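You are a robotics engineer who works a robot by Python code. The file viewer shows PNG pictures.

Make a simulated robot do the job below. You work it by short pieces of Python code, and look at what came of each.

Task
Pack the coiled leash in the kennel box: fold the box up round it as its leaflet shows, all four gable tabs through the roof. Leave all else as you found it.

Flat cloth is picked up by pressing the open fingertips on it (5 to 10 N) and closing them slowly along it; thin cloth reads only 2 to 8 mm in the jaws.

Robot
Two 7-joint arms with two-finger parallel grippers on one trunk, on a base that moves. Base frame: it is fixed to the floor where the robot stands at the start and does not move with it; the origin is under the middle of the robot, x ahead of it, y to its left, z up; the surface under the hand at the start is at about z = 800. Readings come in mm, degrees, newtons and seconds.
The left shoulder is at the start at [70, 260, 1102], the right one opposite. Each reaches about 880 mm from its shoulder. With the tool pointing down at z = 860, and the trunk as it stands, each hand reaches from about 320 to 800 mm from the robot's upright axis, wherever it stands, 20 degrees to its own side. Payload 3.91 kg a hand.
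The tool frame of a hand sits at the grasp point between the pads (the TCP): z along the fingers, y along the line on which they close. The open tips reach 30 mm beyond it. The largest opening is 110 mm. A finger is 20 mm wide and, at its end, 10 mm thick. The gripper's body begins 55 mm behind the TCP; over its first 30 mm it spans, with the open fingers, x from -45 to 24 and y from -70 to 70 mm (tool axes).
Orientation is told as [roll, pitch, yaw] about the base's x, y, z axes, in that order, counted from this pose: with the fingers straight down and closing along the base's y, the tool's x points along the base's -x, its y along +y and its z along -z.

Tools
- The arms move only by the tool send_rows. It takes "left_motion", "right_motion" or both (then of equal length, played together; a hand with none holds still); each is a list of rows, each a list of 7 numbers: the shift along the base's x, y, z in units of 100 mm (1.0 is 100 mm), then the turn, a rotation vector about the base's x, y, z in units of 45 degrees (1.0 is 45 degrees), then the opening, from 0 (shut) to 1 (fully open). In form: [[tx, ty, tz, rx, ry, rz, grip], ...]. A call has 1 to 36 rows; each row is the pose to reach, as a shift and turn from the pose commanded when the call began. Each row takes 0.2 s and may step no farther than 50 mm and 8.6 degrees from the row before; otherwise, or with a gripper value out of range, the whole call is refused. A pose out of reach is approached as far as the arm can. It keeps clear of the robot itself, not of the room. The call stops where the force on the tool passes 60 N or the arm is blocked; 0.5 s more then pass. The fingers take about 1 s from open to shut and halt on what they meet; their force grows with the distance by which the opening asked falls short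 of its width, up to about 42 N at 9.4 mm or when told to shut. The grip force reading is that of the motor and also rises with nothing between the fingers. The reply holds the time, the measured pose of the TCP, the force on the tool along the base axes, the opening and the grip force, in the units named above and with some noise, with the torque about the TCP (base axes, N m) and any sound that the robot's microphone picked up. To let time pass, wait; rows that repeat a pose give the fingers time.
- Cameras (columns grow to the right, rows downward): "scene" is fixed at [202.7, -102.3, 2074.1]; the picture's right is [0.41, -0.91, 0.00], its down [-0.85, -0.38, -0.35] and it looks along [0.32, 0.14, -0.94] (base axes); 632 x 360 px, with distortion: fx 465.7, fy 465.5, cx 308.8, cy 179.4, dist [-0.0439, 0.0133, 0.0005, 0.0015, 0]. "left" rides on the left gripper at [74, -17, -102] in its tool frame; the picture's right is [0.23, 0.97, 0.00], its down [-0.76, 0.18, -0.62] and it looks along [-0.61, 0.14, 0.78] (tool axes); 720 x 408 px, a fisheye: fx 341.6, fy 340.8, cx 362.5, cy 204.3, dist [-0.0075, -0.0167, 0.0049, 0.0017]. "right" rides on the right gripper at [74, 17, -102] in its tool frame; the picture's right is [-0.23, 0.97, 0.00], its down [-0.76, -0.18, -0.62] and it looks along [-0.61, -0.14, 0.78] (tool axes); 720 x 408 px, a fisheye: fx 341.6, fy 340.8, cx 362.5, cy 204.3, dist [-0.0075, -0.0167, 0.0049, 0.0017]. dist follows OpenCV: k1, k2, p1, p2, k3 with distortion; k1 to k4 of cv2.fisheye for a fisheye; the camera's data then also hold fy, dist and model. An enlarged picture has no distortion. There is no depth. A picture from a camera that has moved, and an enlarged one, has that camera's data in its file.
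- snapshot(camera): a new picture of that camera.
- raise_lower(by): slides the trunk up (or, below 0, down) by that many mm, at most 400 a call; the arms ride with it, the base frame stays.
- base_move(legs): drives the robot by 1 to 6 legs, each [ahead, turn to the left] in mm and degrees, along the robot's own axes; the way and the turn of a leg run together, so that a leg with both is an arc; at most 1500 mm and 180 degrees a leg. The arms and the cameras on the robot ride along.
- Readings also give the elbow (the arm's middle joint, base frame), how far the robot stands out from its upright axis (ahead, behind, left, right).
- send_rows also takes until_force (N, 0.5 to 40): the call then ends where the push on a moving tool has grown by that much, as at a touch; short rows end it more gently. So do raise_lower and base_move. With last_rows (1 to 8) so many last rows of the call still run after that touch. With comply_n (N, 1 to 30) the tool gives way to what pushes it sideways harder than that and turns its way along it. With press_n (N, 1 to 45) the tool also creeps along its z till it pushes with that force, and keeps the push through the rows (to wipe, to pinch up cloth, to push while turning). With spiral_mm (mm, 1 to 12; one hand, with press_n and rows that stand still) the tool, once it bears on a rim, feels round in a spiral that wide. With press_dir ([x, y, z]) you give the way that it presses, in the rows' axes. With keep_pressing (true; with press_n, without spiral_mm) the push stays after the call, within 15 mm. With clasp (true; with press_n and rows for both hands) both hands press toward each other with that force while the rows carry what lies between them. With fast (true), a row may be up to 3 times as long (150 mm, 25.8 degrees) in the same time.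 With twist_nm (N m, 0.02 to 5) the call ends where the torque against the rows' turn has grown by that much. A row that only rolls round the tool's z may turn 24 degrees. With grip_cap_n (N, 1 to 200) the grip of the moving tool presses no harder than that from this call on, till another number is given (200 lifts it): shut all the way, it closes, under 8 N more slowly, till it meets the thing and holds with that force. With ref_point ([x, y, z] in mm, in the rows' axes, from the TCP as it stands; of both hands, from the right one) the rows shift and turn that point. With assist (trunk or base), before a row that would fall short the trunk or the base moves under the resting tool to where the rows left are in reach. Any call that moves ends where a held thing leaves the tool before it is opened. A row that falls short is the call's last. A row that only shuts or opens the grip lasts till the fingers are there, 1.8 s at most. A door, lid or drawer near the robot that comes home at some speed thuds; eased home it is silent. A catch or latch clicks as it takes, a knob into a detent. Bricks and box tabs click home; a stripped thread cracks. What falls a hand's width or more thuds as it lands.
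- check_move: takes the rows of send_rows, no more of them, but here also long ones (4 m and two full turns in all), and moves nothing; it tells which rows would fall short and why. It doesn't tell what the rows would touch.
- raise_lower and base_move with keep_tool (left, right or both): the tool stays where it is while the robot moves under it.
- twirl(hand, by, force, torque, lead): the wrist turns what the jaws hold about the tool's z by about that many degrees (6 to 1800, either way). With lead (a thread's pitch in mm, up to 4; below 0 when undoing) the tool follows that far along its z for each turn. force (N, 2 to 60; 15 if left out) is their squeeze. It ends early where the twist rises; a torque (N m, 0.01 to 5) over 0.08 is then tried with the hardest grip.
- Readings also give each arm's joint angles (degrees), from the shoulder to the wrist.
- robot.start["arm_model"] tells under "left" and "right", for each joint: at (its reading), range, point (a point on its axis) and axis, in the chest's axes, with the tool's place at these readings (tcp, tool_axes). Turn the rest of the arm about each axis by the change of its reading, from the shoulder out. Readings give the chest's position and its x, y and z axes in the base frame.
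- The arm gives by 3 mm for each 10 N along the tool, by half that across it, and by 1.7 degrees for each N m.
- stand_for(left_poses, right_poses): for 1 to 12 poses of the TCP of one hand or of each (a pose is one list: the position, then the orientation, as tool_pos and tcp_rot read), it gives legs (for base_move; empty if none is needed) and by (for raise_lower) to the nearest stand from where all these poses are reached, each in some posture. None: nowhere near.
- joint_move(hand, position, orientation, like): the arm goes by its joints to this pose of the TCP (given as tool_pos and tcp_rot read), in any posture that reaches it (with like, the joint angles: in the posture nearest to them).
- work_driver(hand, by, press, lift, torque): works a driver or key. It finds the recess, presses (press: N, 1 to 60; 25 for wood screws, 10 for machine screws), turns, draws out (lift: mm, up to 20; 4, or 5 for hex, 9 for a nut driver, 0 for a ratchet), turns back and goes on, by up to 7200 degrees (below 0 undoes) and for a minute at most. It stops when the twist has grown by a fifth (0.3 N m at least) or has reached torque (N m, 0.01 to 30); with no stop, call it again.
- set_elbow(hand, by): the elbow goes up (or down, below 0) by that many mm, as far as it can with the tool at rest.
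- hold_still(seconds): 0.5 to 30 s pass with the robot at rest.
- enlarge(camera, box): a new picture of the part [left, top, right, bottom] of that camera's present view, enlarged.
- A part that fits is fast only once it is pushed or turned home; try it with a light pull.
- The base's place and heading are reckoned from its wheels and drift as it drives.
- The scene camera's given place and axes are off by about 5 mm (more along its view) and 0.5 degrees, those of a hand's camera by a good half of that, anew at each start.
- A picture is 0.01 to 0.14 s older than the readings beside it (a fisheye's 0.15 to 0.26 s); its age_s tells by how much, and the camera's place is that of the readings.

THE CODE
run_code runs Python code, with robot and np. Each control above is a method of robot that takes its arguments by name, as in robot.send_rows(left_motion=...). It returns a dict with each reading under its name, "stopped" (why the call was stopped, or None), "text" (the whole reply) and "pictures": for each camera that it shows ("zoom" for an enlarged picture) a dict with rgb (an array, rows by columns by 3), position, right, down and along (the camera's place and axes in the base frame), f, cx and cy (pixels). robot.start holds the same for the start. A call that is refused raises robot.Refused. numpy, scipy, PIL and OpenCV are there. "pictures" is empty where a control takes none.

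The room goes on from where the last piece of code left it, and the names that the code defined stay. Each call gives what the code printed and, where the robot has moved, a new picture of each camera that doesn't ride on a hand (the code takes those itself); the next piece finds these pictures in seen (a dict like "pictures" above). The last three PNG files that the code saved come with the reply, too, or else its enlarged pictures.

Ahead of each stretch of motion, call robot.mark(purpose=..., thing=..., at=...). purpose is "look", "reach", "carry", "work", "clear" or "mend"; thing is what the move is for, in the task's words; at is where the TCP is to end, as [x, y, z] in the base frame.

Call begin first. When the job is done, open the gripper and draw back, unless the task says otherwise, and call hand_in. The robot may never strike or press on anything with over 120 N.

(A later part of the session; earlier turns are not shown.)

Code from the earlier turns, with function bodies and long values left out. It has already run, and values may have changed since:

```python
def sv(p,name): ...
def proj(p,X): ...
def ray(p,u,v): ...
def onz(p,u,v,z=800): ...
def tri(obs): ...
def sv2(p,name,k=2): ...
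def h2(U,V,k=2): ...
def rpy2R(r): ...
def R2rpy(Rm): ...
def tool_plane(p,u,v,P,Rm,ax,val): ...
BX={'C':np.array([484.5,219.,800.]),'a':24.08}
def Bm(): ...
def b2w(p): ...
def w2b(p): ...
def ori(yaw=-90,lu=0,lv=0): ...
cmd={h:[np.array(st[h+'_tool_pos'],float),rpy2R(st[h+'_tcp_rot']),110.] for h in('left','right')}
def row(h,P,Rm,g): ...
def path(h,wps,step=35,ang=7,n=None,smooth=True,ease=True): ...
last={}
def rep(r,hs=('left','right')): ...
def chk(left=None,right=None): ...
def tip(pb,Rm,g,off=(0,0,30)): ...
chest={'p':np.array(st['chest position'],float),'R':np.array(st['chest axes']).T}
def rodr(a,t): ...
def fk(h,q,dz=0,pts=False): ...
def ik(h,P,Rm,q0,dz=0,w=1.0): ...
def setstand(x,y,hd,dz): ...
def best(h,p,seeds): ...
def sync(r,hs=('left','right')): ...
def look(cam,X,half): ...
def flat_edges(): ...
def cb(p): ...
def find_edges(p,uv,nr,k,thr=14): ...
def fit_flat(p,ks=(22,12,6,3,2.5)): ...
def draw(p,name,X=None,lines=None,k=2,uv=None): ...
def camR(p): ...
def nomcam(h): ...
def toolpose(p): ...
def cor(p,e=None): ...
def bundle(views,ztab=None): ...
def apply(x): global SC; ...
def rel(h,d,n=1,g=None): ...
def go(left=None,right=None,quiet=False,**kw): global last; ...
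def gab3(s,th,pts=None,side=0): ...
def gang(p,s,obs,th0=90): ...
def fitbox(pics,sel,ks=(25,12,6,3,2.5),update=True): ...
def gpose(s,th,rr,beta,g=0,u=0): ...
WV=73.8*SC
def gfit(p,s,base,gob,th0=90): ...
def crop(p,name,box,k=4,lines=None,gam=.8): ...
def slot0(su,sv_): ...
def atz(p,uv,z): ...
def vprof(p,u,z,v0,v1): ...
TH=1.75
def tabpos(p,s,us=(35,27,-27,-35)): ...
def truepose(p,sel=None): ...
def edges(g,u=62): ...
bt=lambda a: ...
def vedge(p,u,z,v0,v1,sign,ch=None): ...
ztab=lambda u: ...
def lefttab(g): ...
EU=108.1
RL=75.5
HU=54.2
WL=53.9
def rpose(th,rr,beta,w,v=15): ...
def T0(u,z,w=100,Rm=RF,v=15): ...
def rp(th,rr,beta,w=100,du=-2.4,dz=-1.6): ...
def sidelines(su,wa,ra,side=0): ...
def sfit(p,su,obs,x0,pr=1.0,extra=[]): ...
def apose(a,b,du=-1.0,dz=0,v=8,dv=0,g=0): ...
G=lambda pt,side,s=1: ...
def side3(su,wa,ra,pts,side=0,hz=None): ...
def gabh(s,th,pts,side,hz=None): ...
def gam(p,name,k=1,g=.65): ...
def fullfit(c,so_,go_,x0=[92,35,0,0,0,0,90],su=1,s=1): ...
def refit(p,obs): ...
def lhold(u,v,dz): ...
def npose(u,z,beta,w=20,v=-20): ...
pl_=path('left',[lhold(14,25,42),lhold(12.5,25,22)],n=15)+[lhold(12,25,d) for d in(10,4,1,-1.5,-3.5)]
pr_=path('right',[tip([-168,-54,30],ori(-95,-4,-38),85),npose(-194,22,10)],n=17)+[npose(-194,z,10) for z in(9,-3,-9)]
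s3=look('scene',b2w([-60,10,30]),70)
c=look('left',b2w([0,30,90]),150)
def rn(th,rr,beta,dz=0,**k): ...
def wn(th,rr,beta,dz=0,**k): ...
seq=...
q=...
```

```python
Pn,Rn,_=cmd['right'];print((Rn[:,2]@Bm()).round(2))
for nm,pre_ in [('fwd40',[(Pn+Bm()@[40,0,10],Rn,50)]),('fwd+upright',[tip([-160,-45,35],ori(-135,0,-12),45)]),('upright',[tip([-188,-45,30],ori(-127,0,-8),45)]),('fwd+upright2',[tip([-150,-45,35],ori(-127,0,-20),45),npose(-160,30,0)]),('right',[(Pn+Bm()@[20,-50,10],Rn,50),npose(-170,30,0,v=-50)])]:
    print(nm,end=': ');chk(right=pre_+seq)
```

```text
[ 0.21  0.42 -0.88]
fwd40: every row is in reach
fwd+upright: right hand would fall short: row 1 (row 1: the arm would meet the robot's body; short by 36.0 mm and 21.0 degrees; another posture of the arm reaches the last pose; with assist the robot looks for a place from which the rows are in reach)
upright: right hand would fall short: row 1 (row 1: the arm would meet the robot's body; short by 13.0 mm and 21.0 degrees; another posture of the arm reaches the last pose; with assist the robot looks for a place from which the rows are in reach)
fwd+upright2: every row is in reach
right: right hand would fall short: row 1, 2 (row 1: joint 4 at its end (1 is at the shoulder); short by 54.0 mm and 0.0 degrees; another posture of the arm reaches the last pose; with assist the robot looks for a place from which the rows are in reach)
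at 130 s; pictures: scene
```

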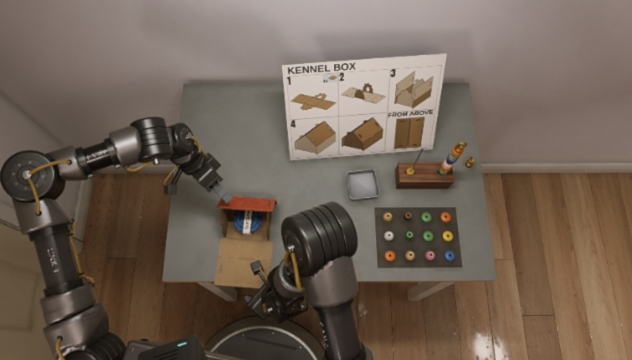

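```python
def chk(left=None,right=None):
    kw={h+'_motion':[row(h,*p) for p in ps] for h,ps in(('left',left),('right',right)) if ps}
    t=robot.check_move(**kw)['text'];print(t);return t.startswith('every row')
robot.mark(purpose='reach',thing='near roof panel of the kennel box',at=list(npose(-190,-9,2)[0]))
pl_=path('left',[lhold(14,25,42),lhold(12.5,25,22)],n=10)+[lhold(12,25,d) for d in(10,4,1,-1.5,-3.5)]
pr_=path('right',[(Pn+Bm()@[42,2,8],Rn,50),npose(-191,22,2)],n=12)+[npose(-191,z,2) for z in(9,-3,-9)]
if chk(left=pl_+[pl_[-1]]*10,right=pr_+seq[2:]):
    r=go(left=pl_,right=pr_)
    s3=look('scene',b2w([-40,10,30]),70);draw(cor(s3),'a.png',lines=sidelines(-1,0,0,1)+sidelines(1,91,45,-1))
    c=look('right',b2w([-150,-20,0]),150);draw(cor(c),'b.png',lines=sidelines(-1,0,0,1),k=1)
    c=look('left',b2w([0,30,90]),150);gam(c,'c.png')
```

```text
every row is in reach
t 133.3 stopped: None
  left tcp [ 35.2  64.2 103.4] tip [24.4 51.7 78.4] err [1.8 0.4 2.2] [-0.1  0.1  0.1] F [ 0.3 -0.3  2.1] w 64.7 1.0 J [ 106   32 -112   95  -56   41  161]
  right tcp [-202.4  -21.2   20.9] tip [-201.2  -21.3   -9.1] err [-0.3 -1.2  0.3] [-0.2 -0.2 -0.2] F [-0.4  0.5  0. ] w 18.8 0.1 J [ 112  -19 -112  124  -57    1   43]
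   ["left joints allow a turn about the tool's z of: [350.0, -10.0]", "right joints allow a turn about the tool's z of: [130.0, -180.0]"]
at 133 s; pictures: scene, a.png, b.png, c.png
```

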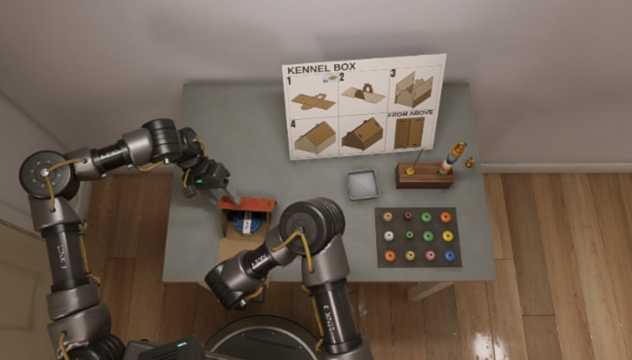

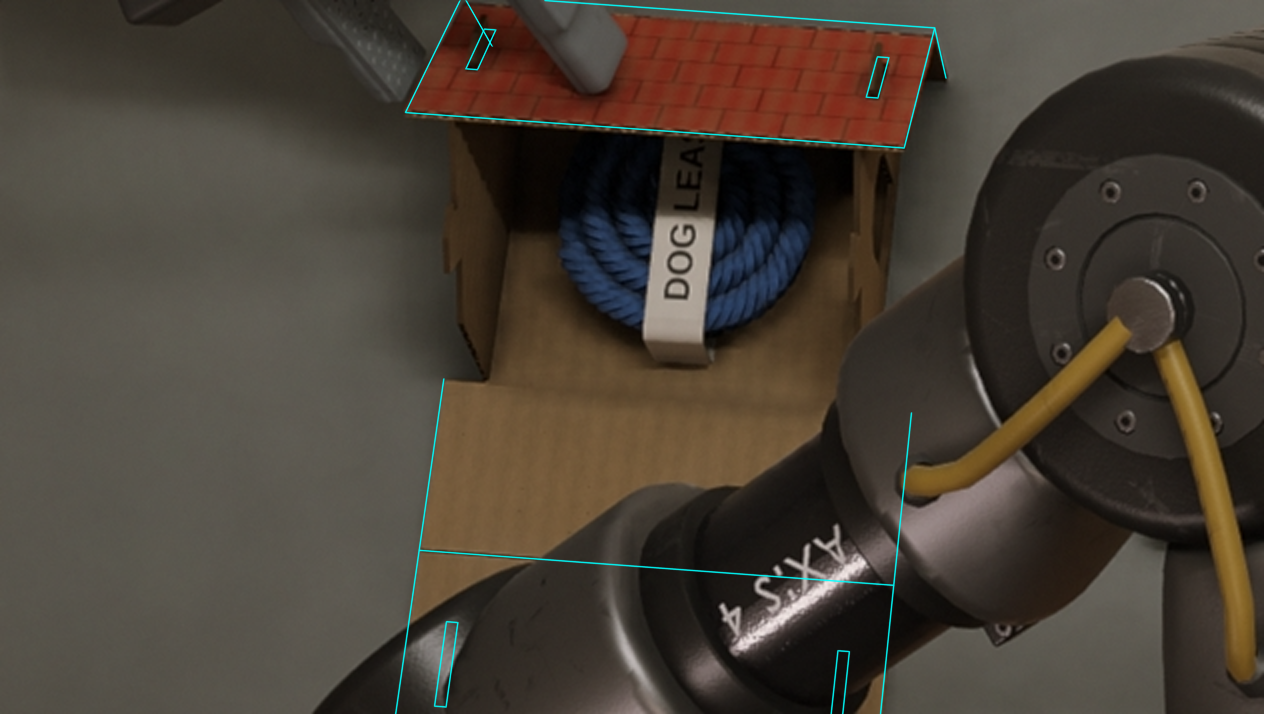

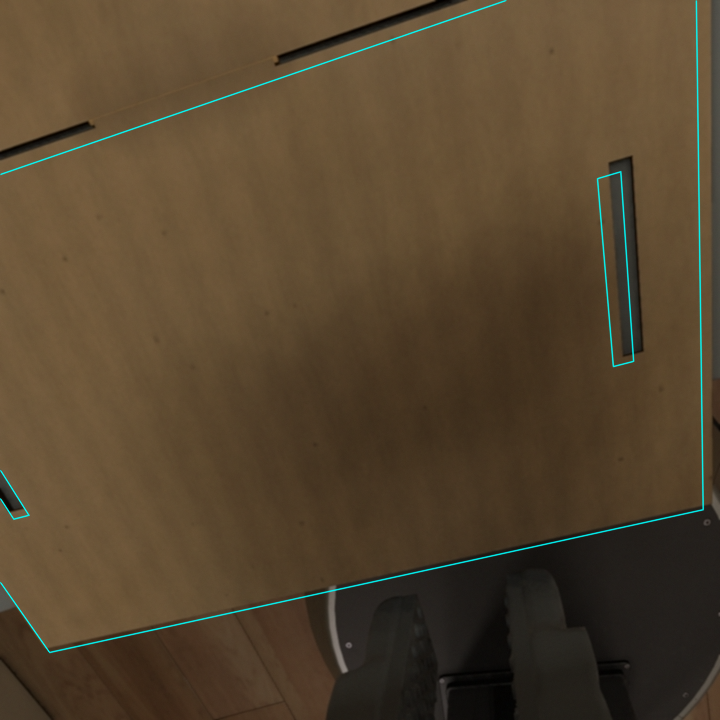

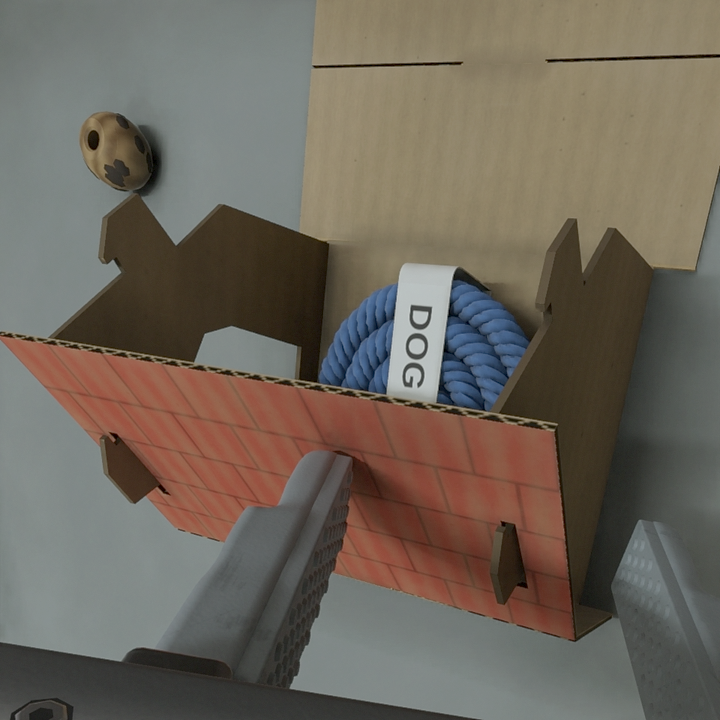

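```python
robot.mark(purpose='work',thing='near wall and roof of the kennel box',at=list(wn(97,45,15)[0]))
r=go(left=[lhold(12,25,d) for d in(-5,-6.3,-7,-7)],right=[npose(u,-9,2) for u in(-187,-183.5,-181.5,-180.7)])
c=look('right',b2w([-170,-20,0]),100);draw(cor(c),'b.png',lines=sidelines(-1,0,0,1),k=1)
```

```text
t 134.3 stopped: None
  left tcp [ 34.6  63.3 100.2] tip [23.8 50.6 75.2] err [ 1.1 -0.6  2.5] [-0.4  0.1  0.2] F [2.3 0.8 7.3] w 65.3 1.0 J [ 106   32 -112   95  -55   41  160]
  right tcp [-193.3  -20.6   21.6] tip [-192.2  -20.8   -8.4] err [-1.6 -0.6  1. ] [-0.3 -0.2 -0.2] F [-2.7 -1.2  0.2] w 18.8 0.0 J [ 112  -18 -112  123  -57    1   41]
   ["left joints allow a turn about the tool's z of: [350.0, -10.0]", "right joints allow a turn about the tool's z of: [130.0, -180.0]"]
at 134 s; pictures: scene, b.png
```

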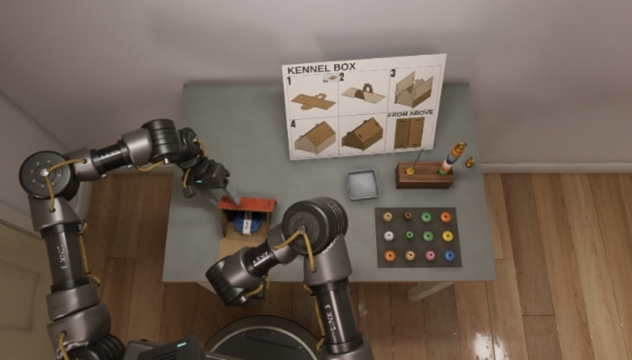

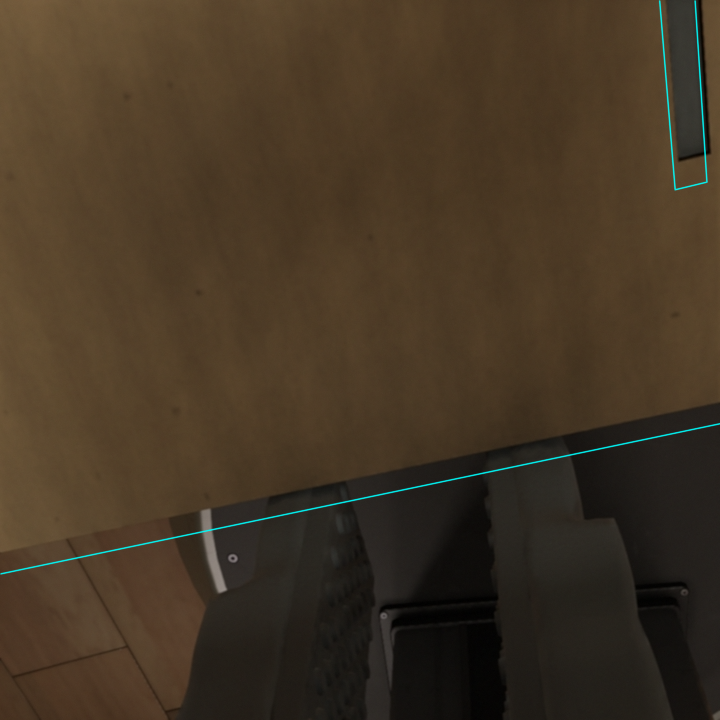

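```python
def rn2(th,rr,beta,d=9.5):
    t=np.radians(th);b=np.radians(beta);return npose(-(EU+rr*np.cos(t)+TH/2*np.sin(t))+d*np.sin(b),TH/2+rr*np.sin(t)-TH/2*np.cos(t)-d*np.cos(b),beta)
ps=[rn2(*a) for a in[(6,72.7,2),(17,72.7,3),(29,72.7,4.5),(41,72.7,6),(53,72,8)]]
ps2=[rn(*a) for a in[(64,63,11),(82,62,14),(102,62,15),(119,62,15),(129,62,15),(132,62,15)]]
if chk(right=ps+ps2):
    r=go(right=ps)
    c=look('left',b2w([-120,0,40]),170);gam(c,'a.png')
    c=look('right',b2w([-150,-20,55]),120);gam(c,'b.png')
```

```text
every row is in reach
t 135.8 stopped: None
  left tcp [ 34.7  63.2 100.1] tip [23.9 50.5 75.2] err [ 1.2 -0.6  2.4] [-0.5  0.1  0.2] F [1.9 0.5 8.1] w 65.3 1.8 J [ 106   32 -112   95  -55   41  160]
  right tcp [-165.2  -22.4   78.7] tip [-161.   -22.5   49. ] err [-0.3 -2.4  1.9] [-0.1  0.  -0.2] F [-1.3 -0.1  0.2] w 18.8 0.1 J [ 120  -15 -106  124  -60    5   40]
   ["right joints allow a turn about the tool's z of: [130.0, -210.0]"]
at 136 s; pictures: scene, a.png, b.png
```

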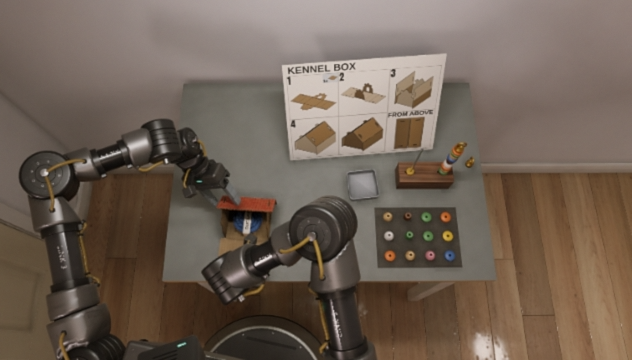

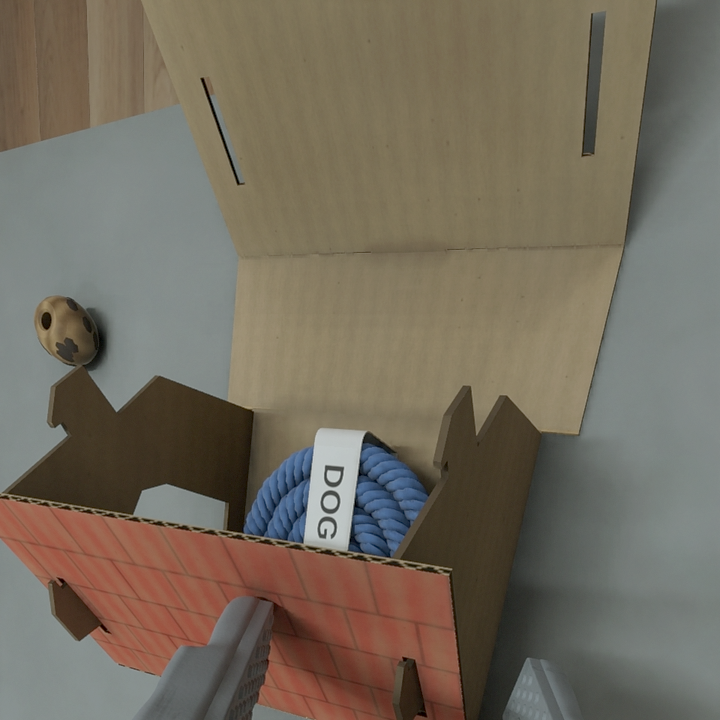

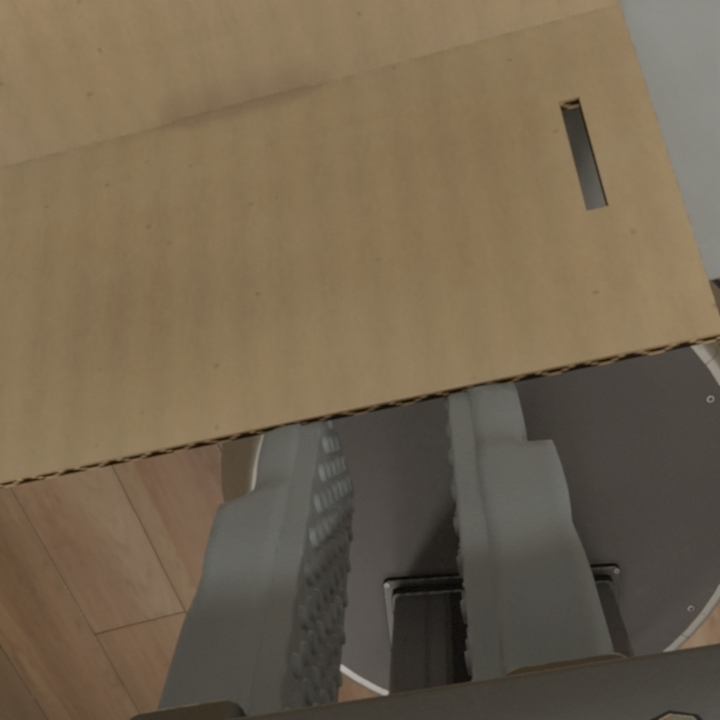

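```python
r=go(right=ps2)
c0=look('left',b2w([-80,0,40]),170);gam(c0,'c.png')
ps3=[rn(122,52,12),rn(108,37,8),rn(95,20,3),npose(-110.5,7,1),npose(-110.5,2,1)]
if chk(right=ps3):
    r=go(right=ps3)
    c=look('left',b2w([-90,20,30]),150);gam(c,'a.png',2)
    c2=look('right',b2w([-108,-20,30]),150);gam(c2,'b.png')
```

```text
t 137.4 stopped: None
  left tcp [ 34.6  63.3 100. ] tip [23.8 50.6 75. ] err [ 1.1 -0.6  2.3] [-0.4  0.1  0.2] F [1.3 0.9 7.5] w 65.3 1.2 J [ 106   32 -112   95  -55   41  160]
  right tcp [-84.8 -20.3  73.9] tip [-77.  -20.3  44.9] err [-0.1 -0.3 -0. ] [-0.  -0.1 -0.2] F [-0.6  0.5 -0.4] w 18.8 0.0 J [ 119  -15 -113  114  -59    1   29]
   ["right joints allow a turn about the tool's z of: [140.0, -130.0]"]
every row is in reach
t 138.9 stopped: None
  left tcp [34.6 63.2 99.8] tip [23.8 50.5 74.8] err [ 1.2 -0.7  2.1] [-0.4  0.1  0.2] F [1.7 0.6 7.1] w 65.3 1.5 J [ 106   32 -112   95  -55   41  160]
  right tcp [-122.6  -19.2   32.4] tip [-122.1  -19.4    2.4] err [-1.6  0.8  0.6] [-0.3  0.  -0.1] F [ 0.5 -0.3  0.7] w 18.8 0.1 J [ 111  -14 -114  111  -57    9   26]
   ["right joints allow a turn about the tool's z of: [150.0, -160.0]"]
at 139 s; pictures: scene, c.png, a.png, b.png
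```

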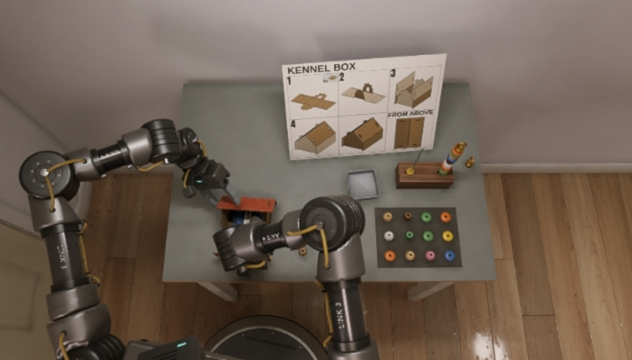

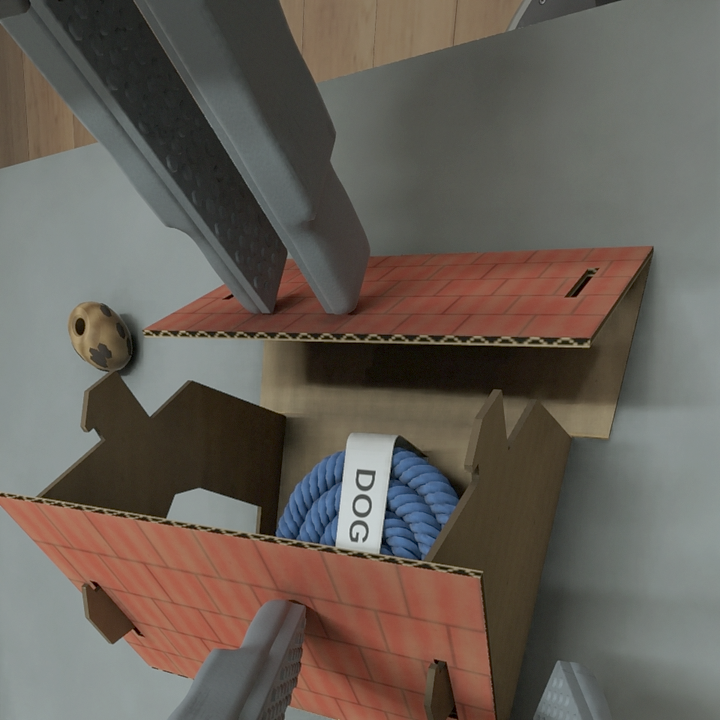

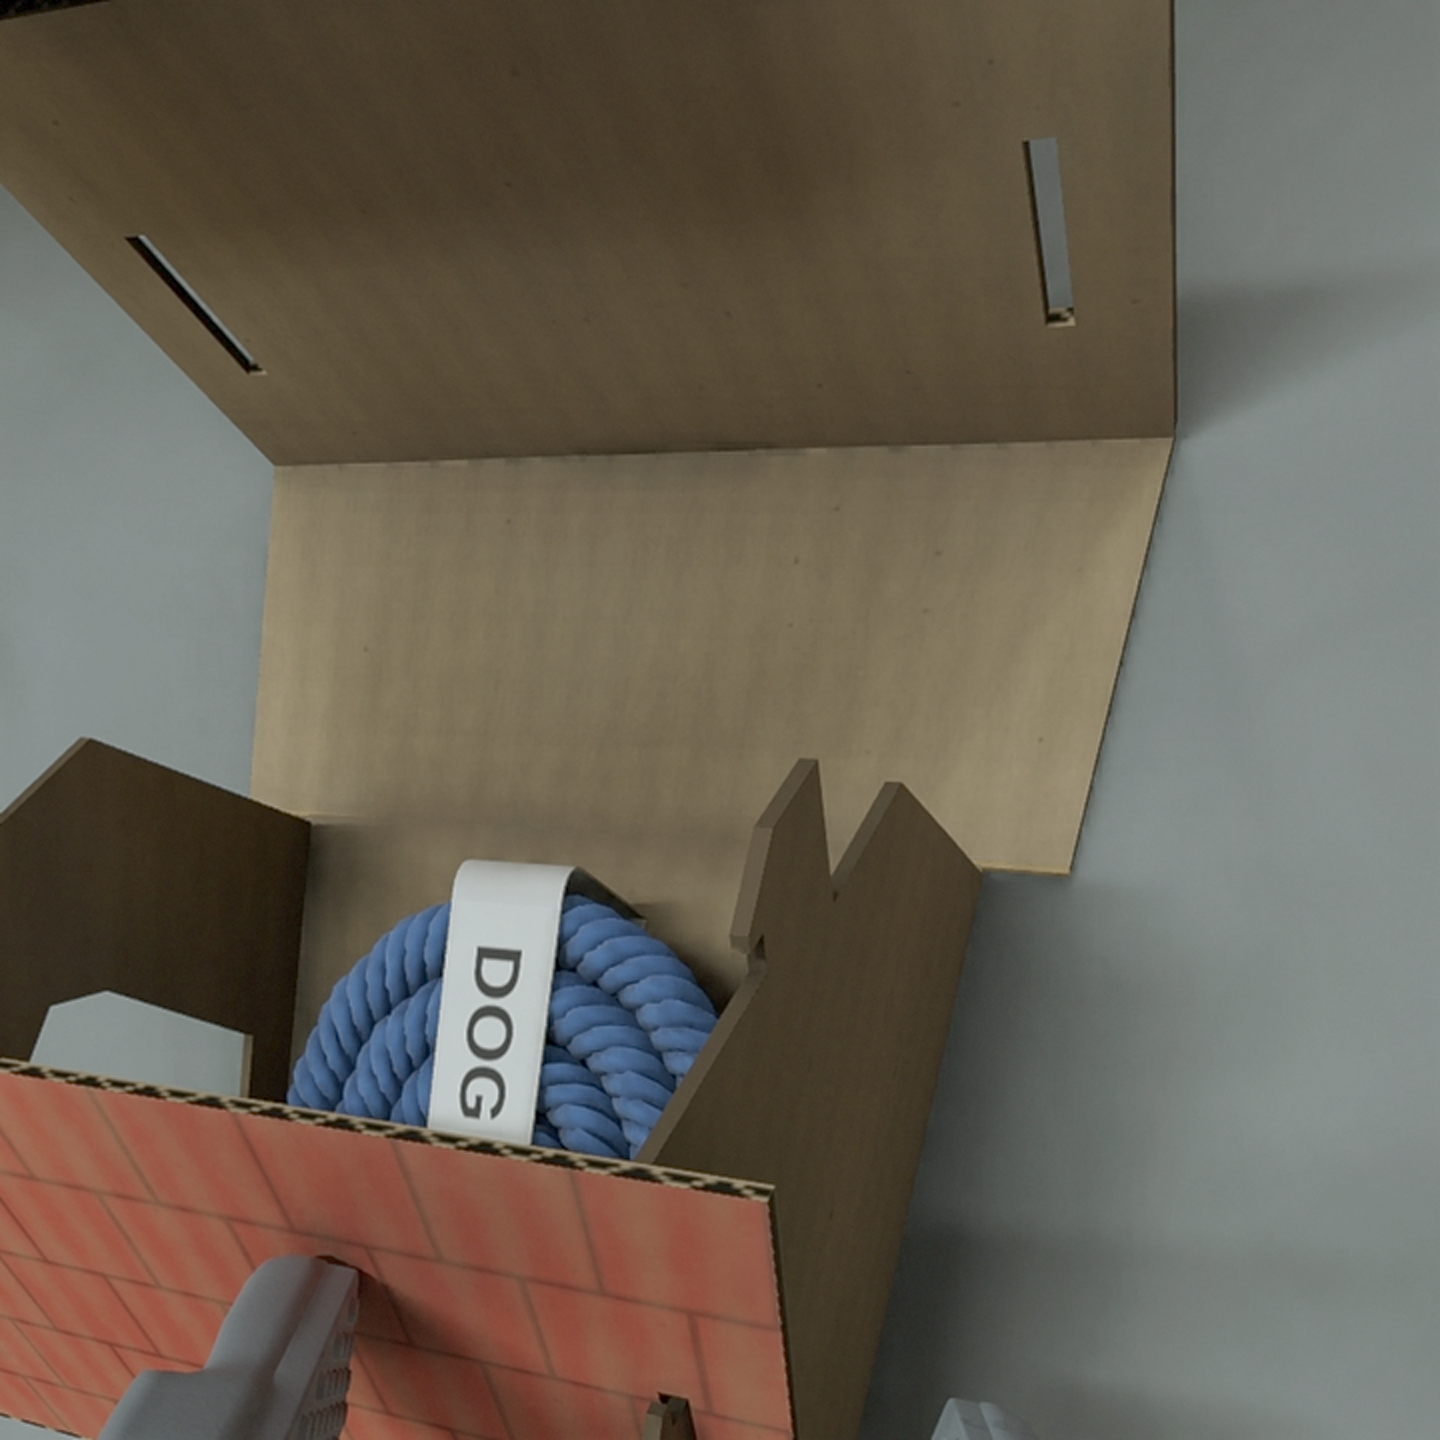

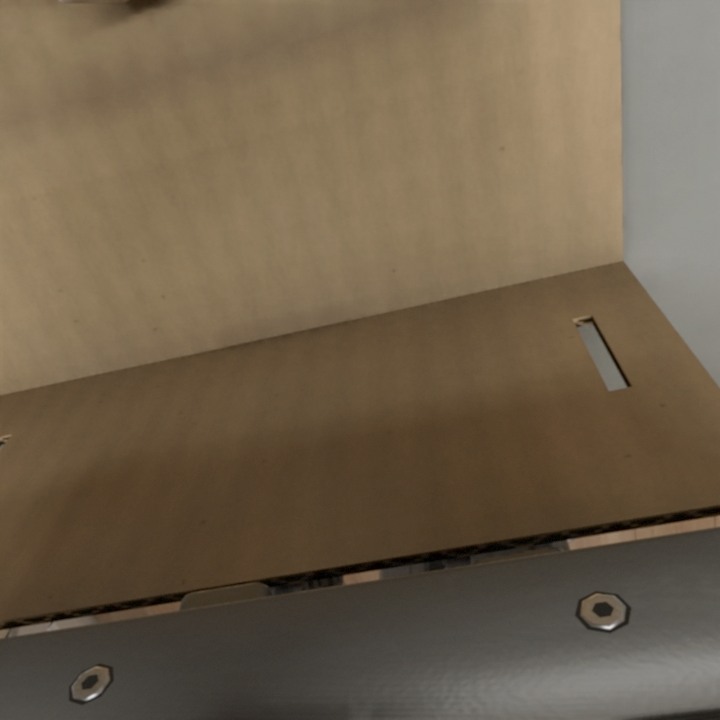

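```python
G=lambda pt,side,s:gabh(s,90.3,pt,side)[0]
xa=sfit(c,-1,[((0,0.3,WV),1,h2(1071,870)),((0,WL,WV),1,h2(1172,437)),((0,WL,-WV),1,h2(274,465)),((1,46.7,61.7),1,h2(1055,139)),((1,21.1,61.7),1,h2(1075,324)),((1,46.7,-61.7),1,h2(125,238))],(2,87),1.0,
 [(G((-40.26,81.1),-1,1),h2(817,759)),(G((-48.2,52),-1,1),h2(902,783)),(G((-48.2,52),1,-1),h2(92,738))])
xb=sfit(c2,-1,[((0,WL,-WV),1,(623,261)),((1,21.1,-61.7),1,(592,316)),((1,46.7,-61.7),1,(632,386)),((1,46.7,-58.2),1,(610,391))],(2,87))
r=go(right=[npose(-110,0.3,0),npose(-109,-0.4,-0.5),npose(-107,-0.4,-0.5),npose(-106,-0.4,-0.5)])
```

```text
wall,roof,shift [-1.03 87.94  0.39  0.13  0.77] res [-2.1  1.7  0.9 -4.2  1.6 -2.2  0.7 -0.4 -0.4  0.9  3.1  0.4 -0.7  1.2 -1.4  0.3 -1.2  1.3]
wall,roof,shift [-0.98 87.39  0.72 -1.34 -0.09] res [ 1.5  1.4  0.5 -2.1 -0.7  0.8 -1.1  0.1]
t 139.9 stopped: None
  left tcp [34.5 63.2 99.8] tip [23.7 50.5 74.8] err [ 1.1 -0.7  2.1] [-0.4  0.1  0.3] F [2.7 0.3 6. ] w 65.6 0.6 J [ 106   32 -112   95  -55   41  160]
  right tcp [-118.6  -19.9   29.6] tip [-118.7  -20.1   -0.4] err [-2.9  0.1 -0.1] [-0.3 -0.4 -0.1] F [-3.  -0.3  0.5] w 18.8 0.0 J [ 111  -13 -114  109  -57   10   24]
   ["right joints allow a turn about the tool's z of: [150.0, -160.0]"]
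at 140 s; pictures: scene
```

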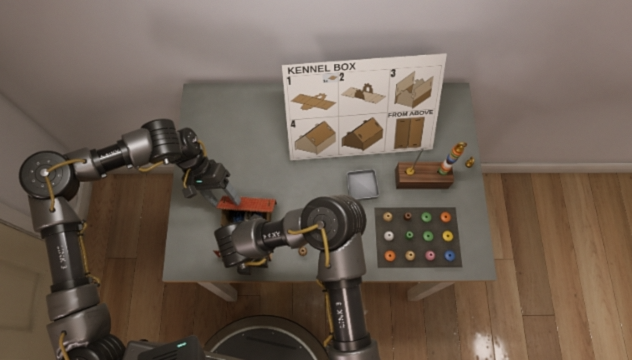

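```python
ps=[npose(-105.6,-1.2,-0.5)]+[wn(*a) for a in[(7,51.2,0,-.5),(17,51.2,2,-.5),(28,51,5,-.5),(39,50.5,9,-.5),(50,49,12,-.5),(58,47.5,14,0)]]
if chk(right=ps+[wn(97,45,15)]):
    r=go(right=ps,left=[lhold(12,25,-8)]*len(ps))
    c=look('left',b2w([-70,20,50]),170);gam(c,'a.png',2)
    c2=look('right',b2w([-70,-30,60]),170);gam(c2,'b.png')
```

```text
every row is in reach
t 141.7 stopped: None
  left tcp [ 34.6  64.2 100.4] tip [23.8 51.4 75.5] err [1.2 0.4 3.7] [-0.7  0.1  0.1] F [1.5 1.1 8.1] w 65.3 1.7 J [ 106   32 -112   95  -55   41  160]
  right tcp [-100.5  -21.4   69.2] tip [-93.1 -21.3  40.1] err [-3.4 -1.4  1.8] [ 0.1 -0.2 -0.1] F [-0.8  0.3  0.7] w 18.8 0.1 J [ 118  -15 -112  116  -59    1   31]
   ["left joints allow a turn about the tool's z of: [350.0, -10.0]", "right joints allow a turn about the tool's z of: [140.0, -130.0]"]
at 142 s; pictures: scene, a.png, b.png
```

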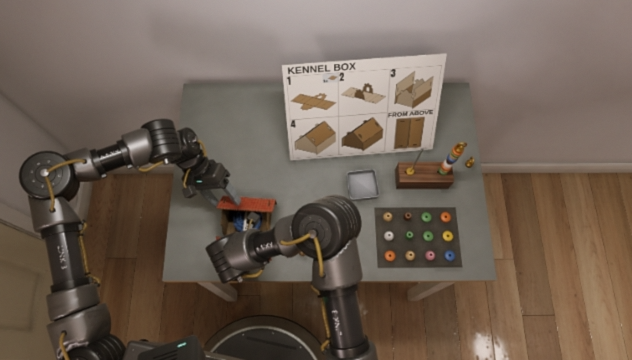

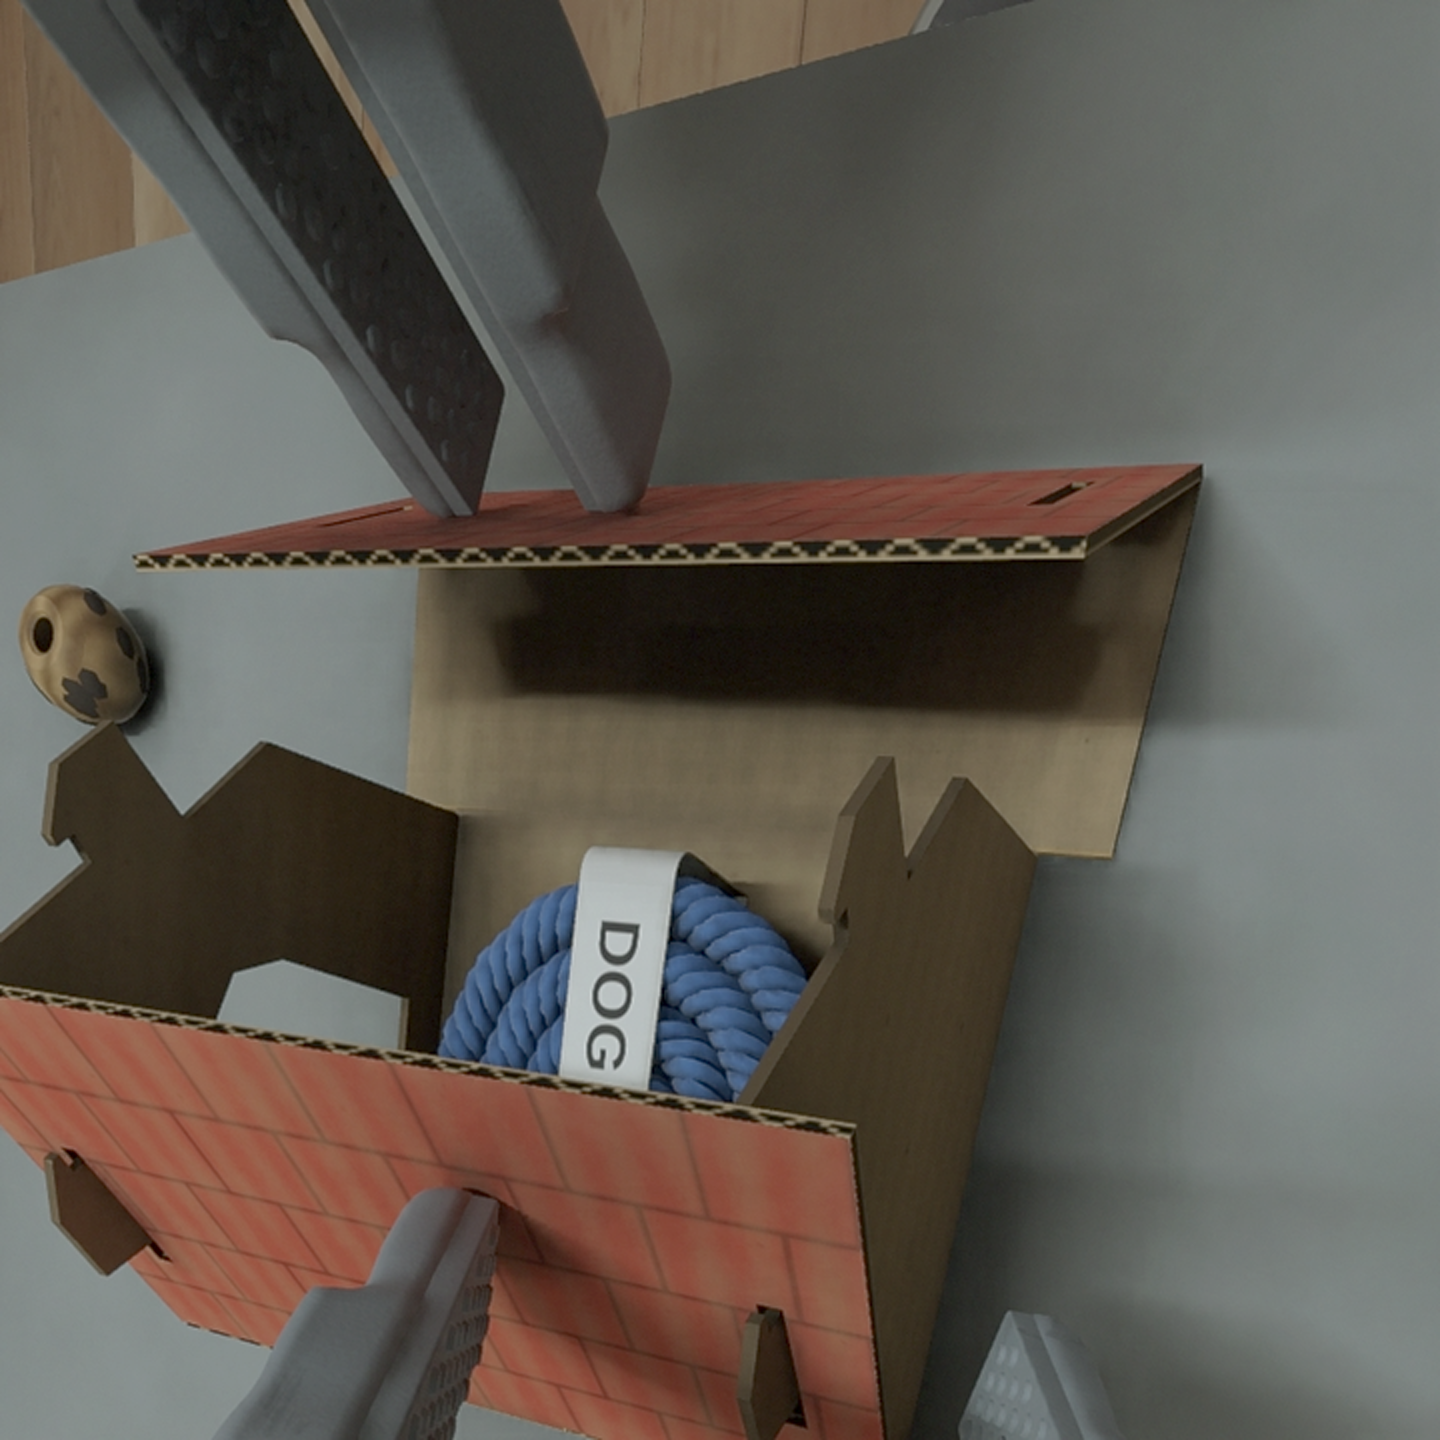

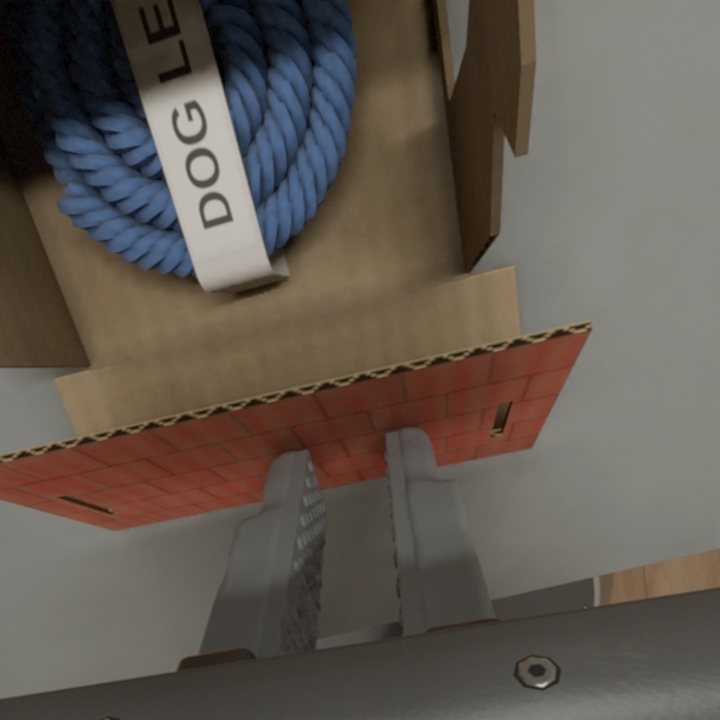

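```python
xa=sfit(c,-1,[((0,0.3,WV),1,h2(1113,855)),((1,0,WV),-1,h2(1203,465)),((1,RL,WV),0,h2(1086,549)),((1,RL,-WV),0,h2(135,562))],(2,117),1.0,
 [(G((-40.26,81.1),-1,1),h2(893,757)),(G((-48.2,52),-1,1),h2(967,778)),(G((-48.2,52),1,-1),h2(267,742)),(G((-40.26,81.1),1,-1),h2(118,723))])
xb=sfit(c2,-1,[((0,0.3,-WV),1,(514,267)),((0,0.3,WV),1,(55,379)),((1,0,-WV),-1,(533,448)),((1,0,WV),-1,(117,529)),((1,RL,-WV),0,(591,326))],(2,117))
s3=look('scene',b2w([20,10,50]),53);draw(cor(s3),'a.png',lines=sidelines(1,91,45,-1))
```

```text
wall,roof,shift [  1.92 120.74  -0.73  -0.5    0.21] res [-1.4  1.5  0.5 -2.8  0.5 -0.9  2.3  0.5 -0.3  1.1 -0.9  0.7  1.3  0.4 -1.8 -0.4]
wall,roof,shift [  1.78 118.89   3.66  -3.27   2.27] res [-0.2 -2.6  1.5 -1.7 -1.3  2.4  1.4  3.1 -1.1  0.2]
at 142 s; pictures: a.png
```

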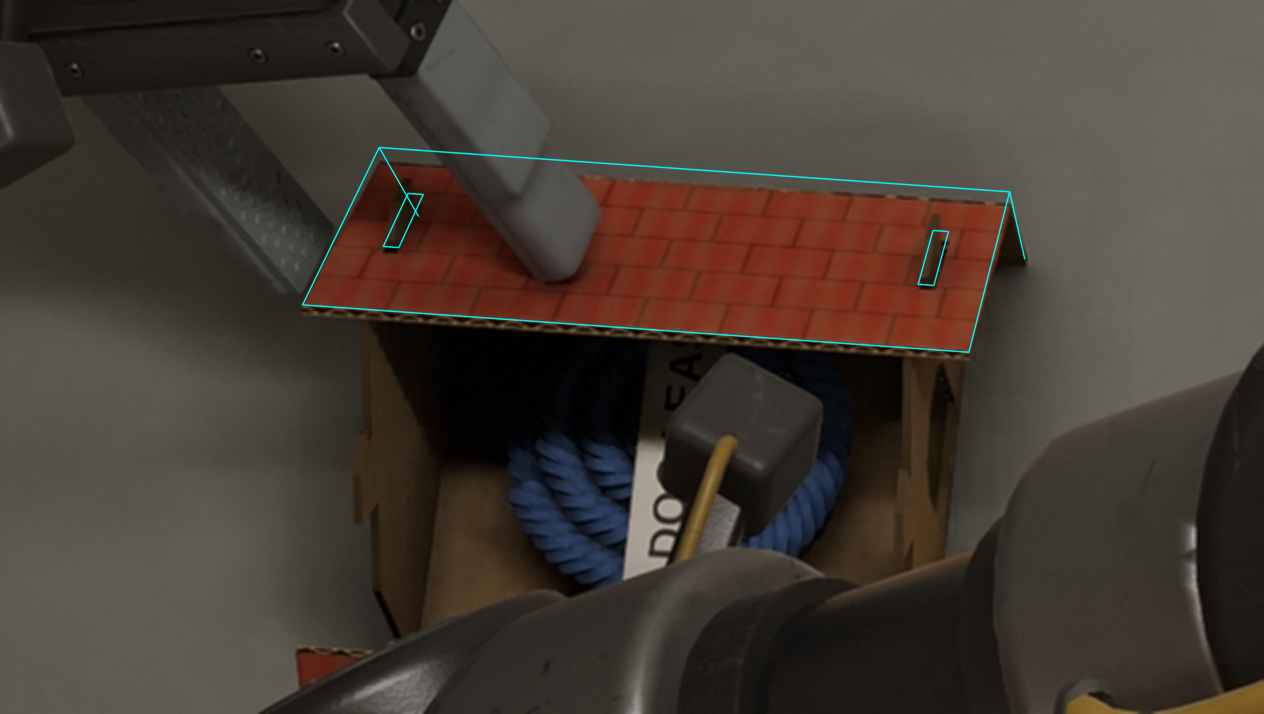

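```python
BX['C']=b2w([-0.7,0,0])
cmd['right'][0]=cmd['right'][0]+Bm()@[-0.8,-0.7,0.6]
robot.mark(purpose='mend',thing='near wall of the kennel box',at=list(npose(-108,0,1)[0]))
ps=[npose(-98,38,9),npose(-116,24,4),npose(-118,8,1),npose(-117,1,0.5),npose(-115,-0.7,0.5),npose(-112,-0.8,0.5)]
if chk(right=ps):
    r=go(right=ps,left=[lhold(12.7,25,d) for d in(-9,-10,-11,-11.5,-11.5,-11.5)])
    c=look('left',b2w([-90,20,30]),150);gam(c,'a.png',2)
    draw(cor(c),'a.png',lines=sidelines(-1,-1,88,1))
```

```text
every row is in reach
t 143.6 stopped: None
  left tcp [37.4 64.6 98.2] tip [26.4 51.6 73.5] err [3.2 0.8 5.6] [-1.2  0.5  0.2] F [ 3.2 -1.6 12.7] w 63.9 3.2 J [ 105   33 -112   94  -55   41  160]
  right tcp [-122.6  -20.4   28.9] tip [-122.2  -20.5   -1.1] err [-0.3 -0.4 -0.2] [-0.2 -0.3 -0.1] F [-0.2 -0.  -0.8] w 18.8 0.1 J [ 111  -14 -114  111  -56    9   26]
   ["left joints allow a turn about the tool's z of: [350.0, -20.0]", "right joints allow a turn about the tool's z of: [150.0, -160.0]"]
at 144 s; pictures: scene, a.png
```

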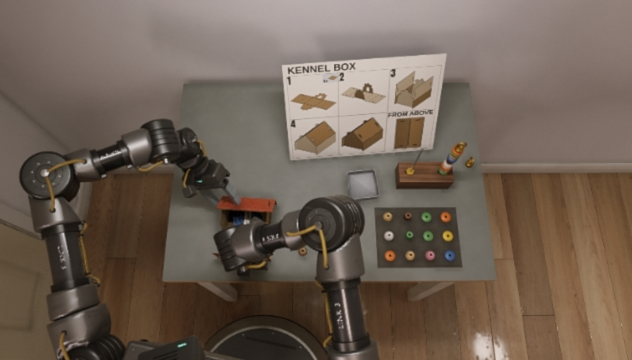

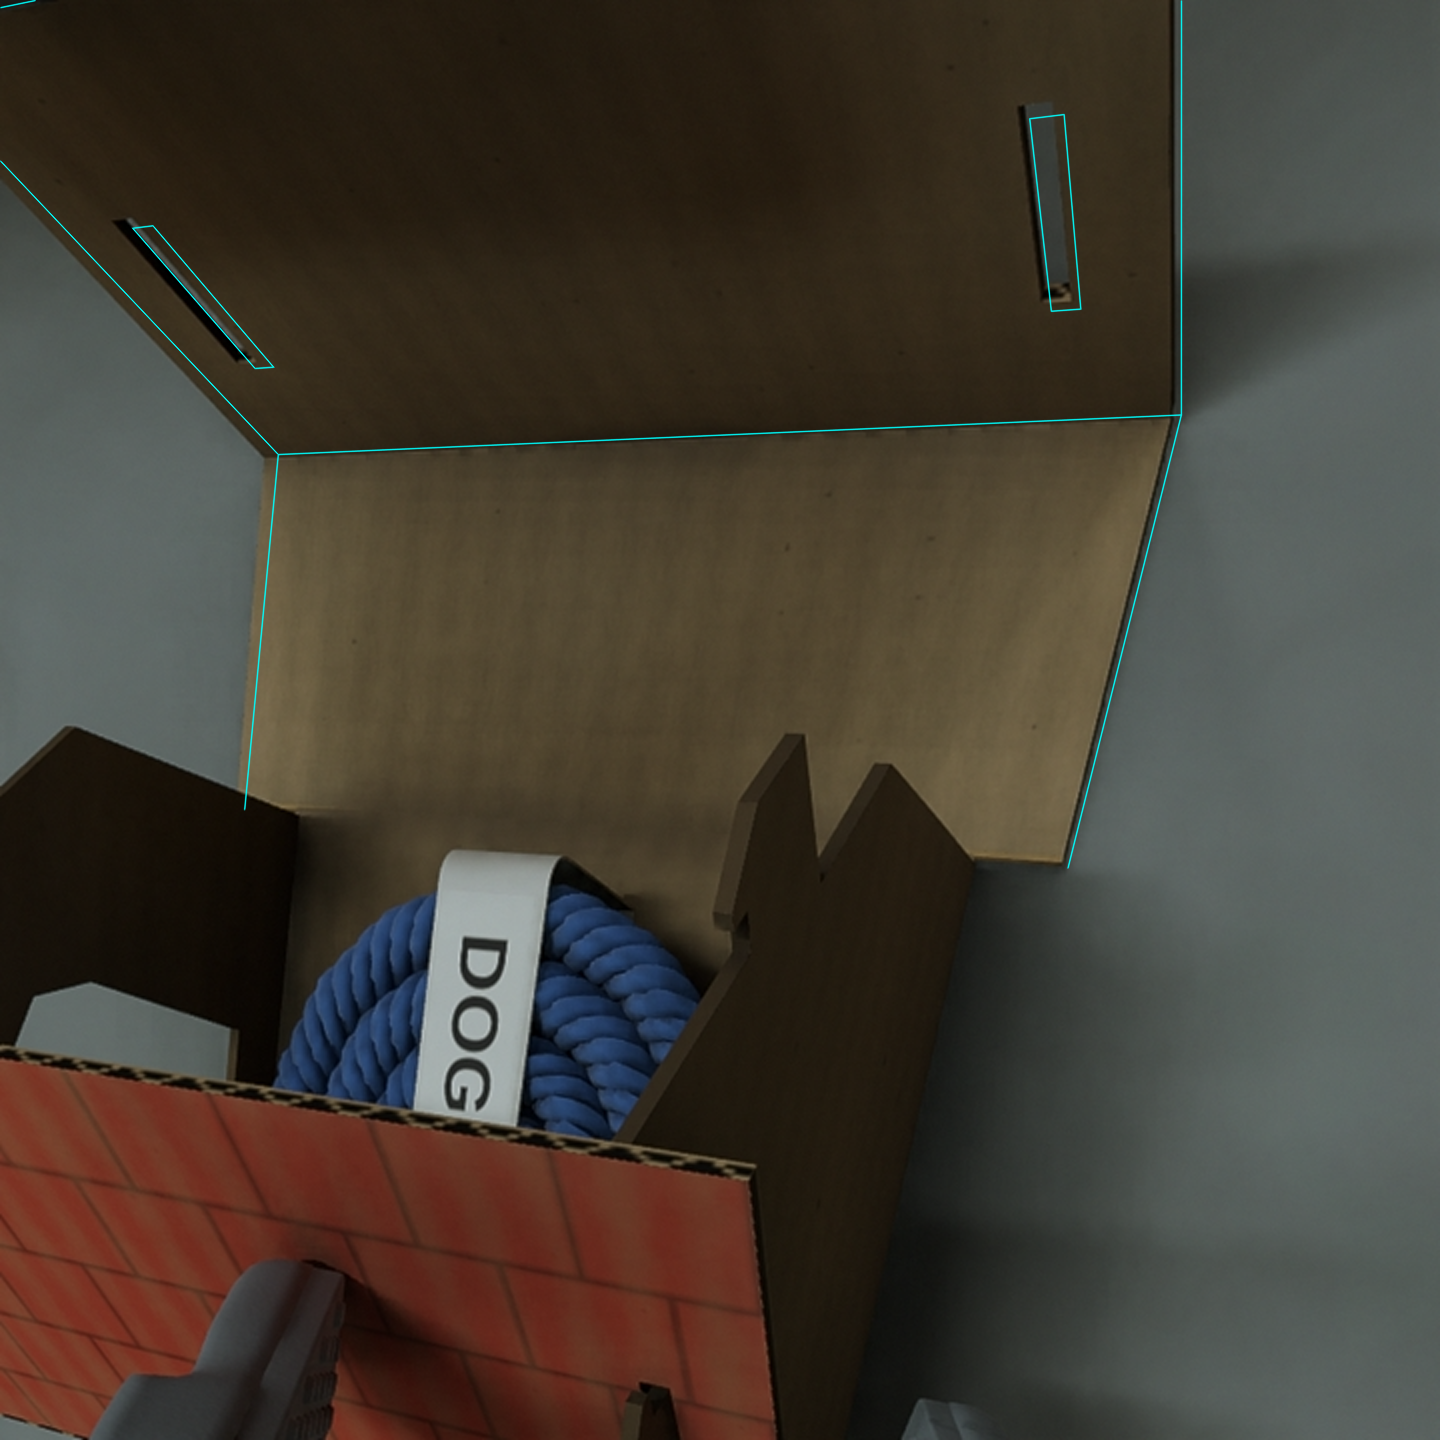

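```python
xa=sfit(c,-1,[((0,0.3,WV),1,h2(1064,860)),((0,WL,WV),1,h2(1170,418)),((0,WL,-WV),1,h2(264,458)),((1,46.7,61.7),1,h2(1051,101)),((1,21.1,61.7),1,h2(1070,301)),((1,46.7,-61.7),1,h2(112,221))],(2,87),1.0,
 [(G((-40.26,81.1),-1,1),h2(804,734)),(G((-48.2,52),-1,1),h2(890,765)),(G((-48.2,52),1,-1),h2(75,727))])
r=go(right=[npose(-111.5,-1.8,0),npose(-111,-2.5,-0.3)])
z_=-2.5
if r['right_ft_force'][2]<1.5:
    z_=-3.5;r=go(right=[npose(-111,z_,-0.3)])
r=go(right=[npose(u,z_,-0.3) for u in(-108,-106,-104.8)])
```

```text
wall,roof,shift [-0.73 87.36  0.29 -0.92  1.24] res [-1.9  2.2  1.4 -3.9  1.8 -3.6  1.1  0.8  0.5  0.4  3.4 -0.6 -2.7  1.8 -1.4  0.7 -0.5  0.5]
t 144.2 stopped: None
  left tcp [37.3 64.7 98.2] tip [26.4 51.7 73.4] err [3.1 0.8 5.6] [-1.1  0.4  0.2] F [ 4.  -1.  12.7] w 63.9 3.8 J [ 105   33 -112   94  -55   41  160]
  right tcp [-122.5  -20.6   30.8] tip [-122.5  -20.7    0.8] err [-1.7 -0.6  3.2] [-0.3 -0.3  0. ] F [-1.8  0.1  4.2] w 18.8 0.4 J [ 111  -14 -114  110  -56   10   25]
   ["right joints allow a turn about the tool's z of: [150.0, -160.0]"]
t 144.9 stopped: None
  left tcp [37.  64.7 98.3] tip [26.2 51.7 73.5] err [2.9 0.8 5.7] [-1.1  0.4  0.3] F [ 4.3 -1.6 11.9] w 63.5 2.7 J [ 105   33 -112   94  -55   41  160]
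  right tcp [-117.4  -20.5   29.9] tip [-117.5  -20.6   -0.1] err [-2.7 -0.5  2.3] [-0.2 -0.1  0.1] F [-5.2 -1.   3.7] w 18.8 0.0 J [ 111  -14 -115  109  -56   10   24]
   ["right joints allow a turn about the tool's z of: [150.0, -150.0]"]
at 145 s; pictures: scene
```

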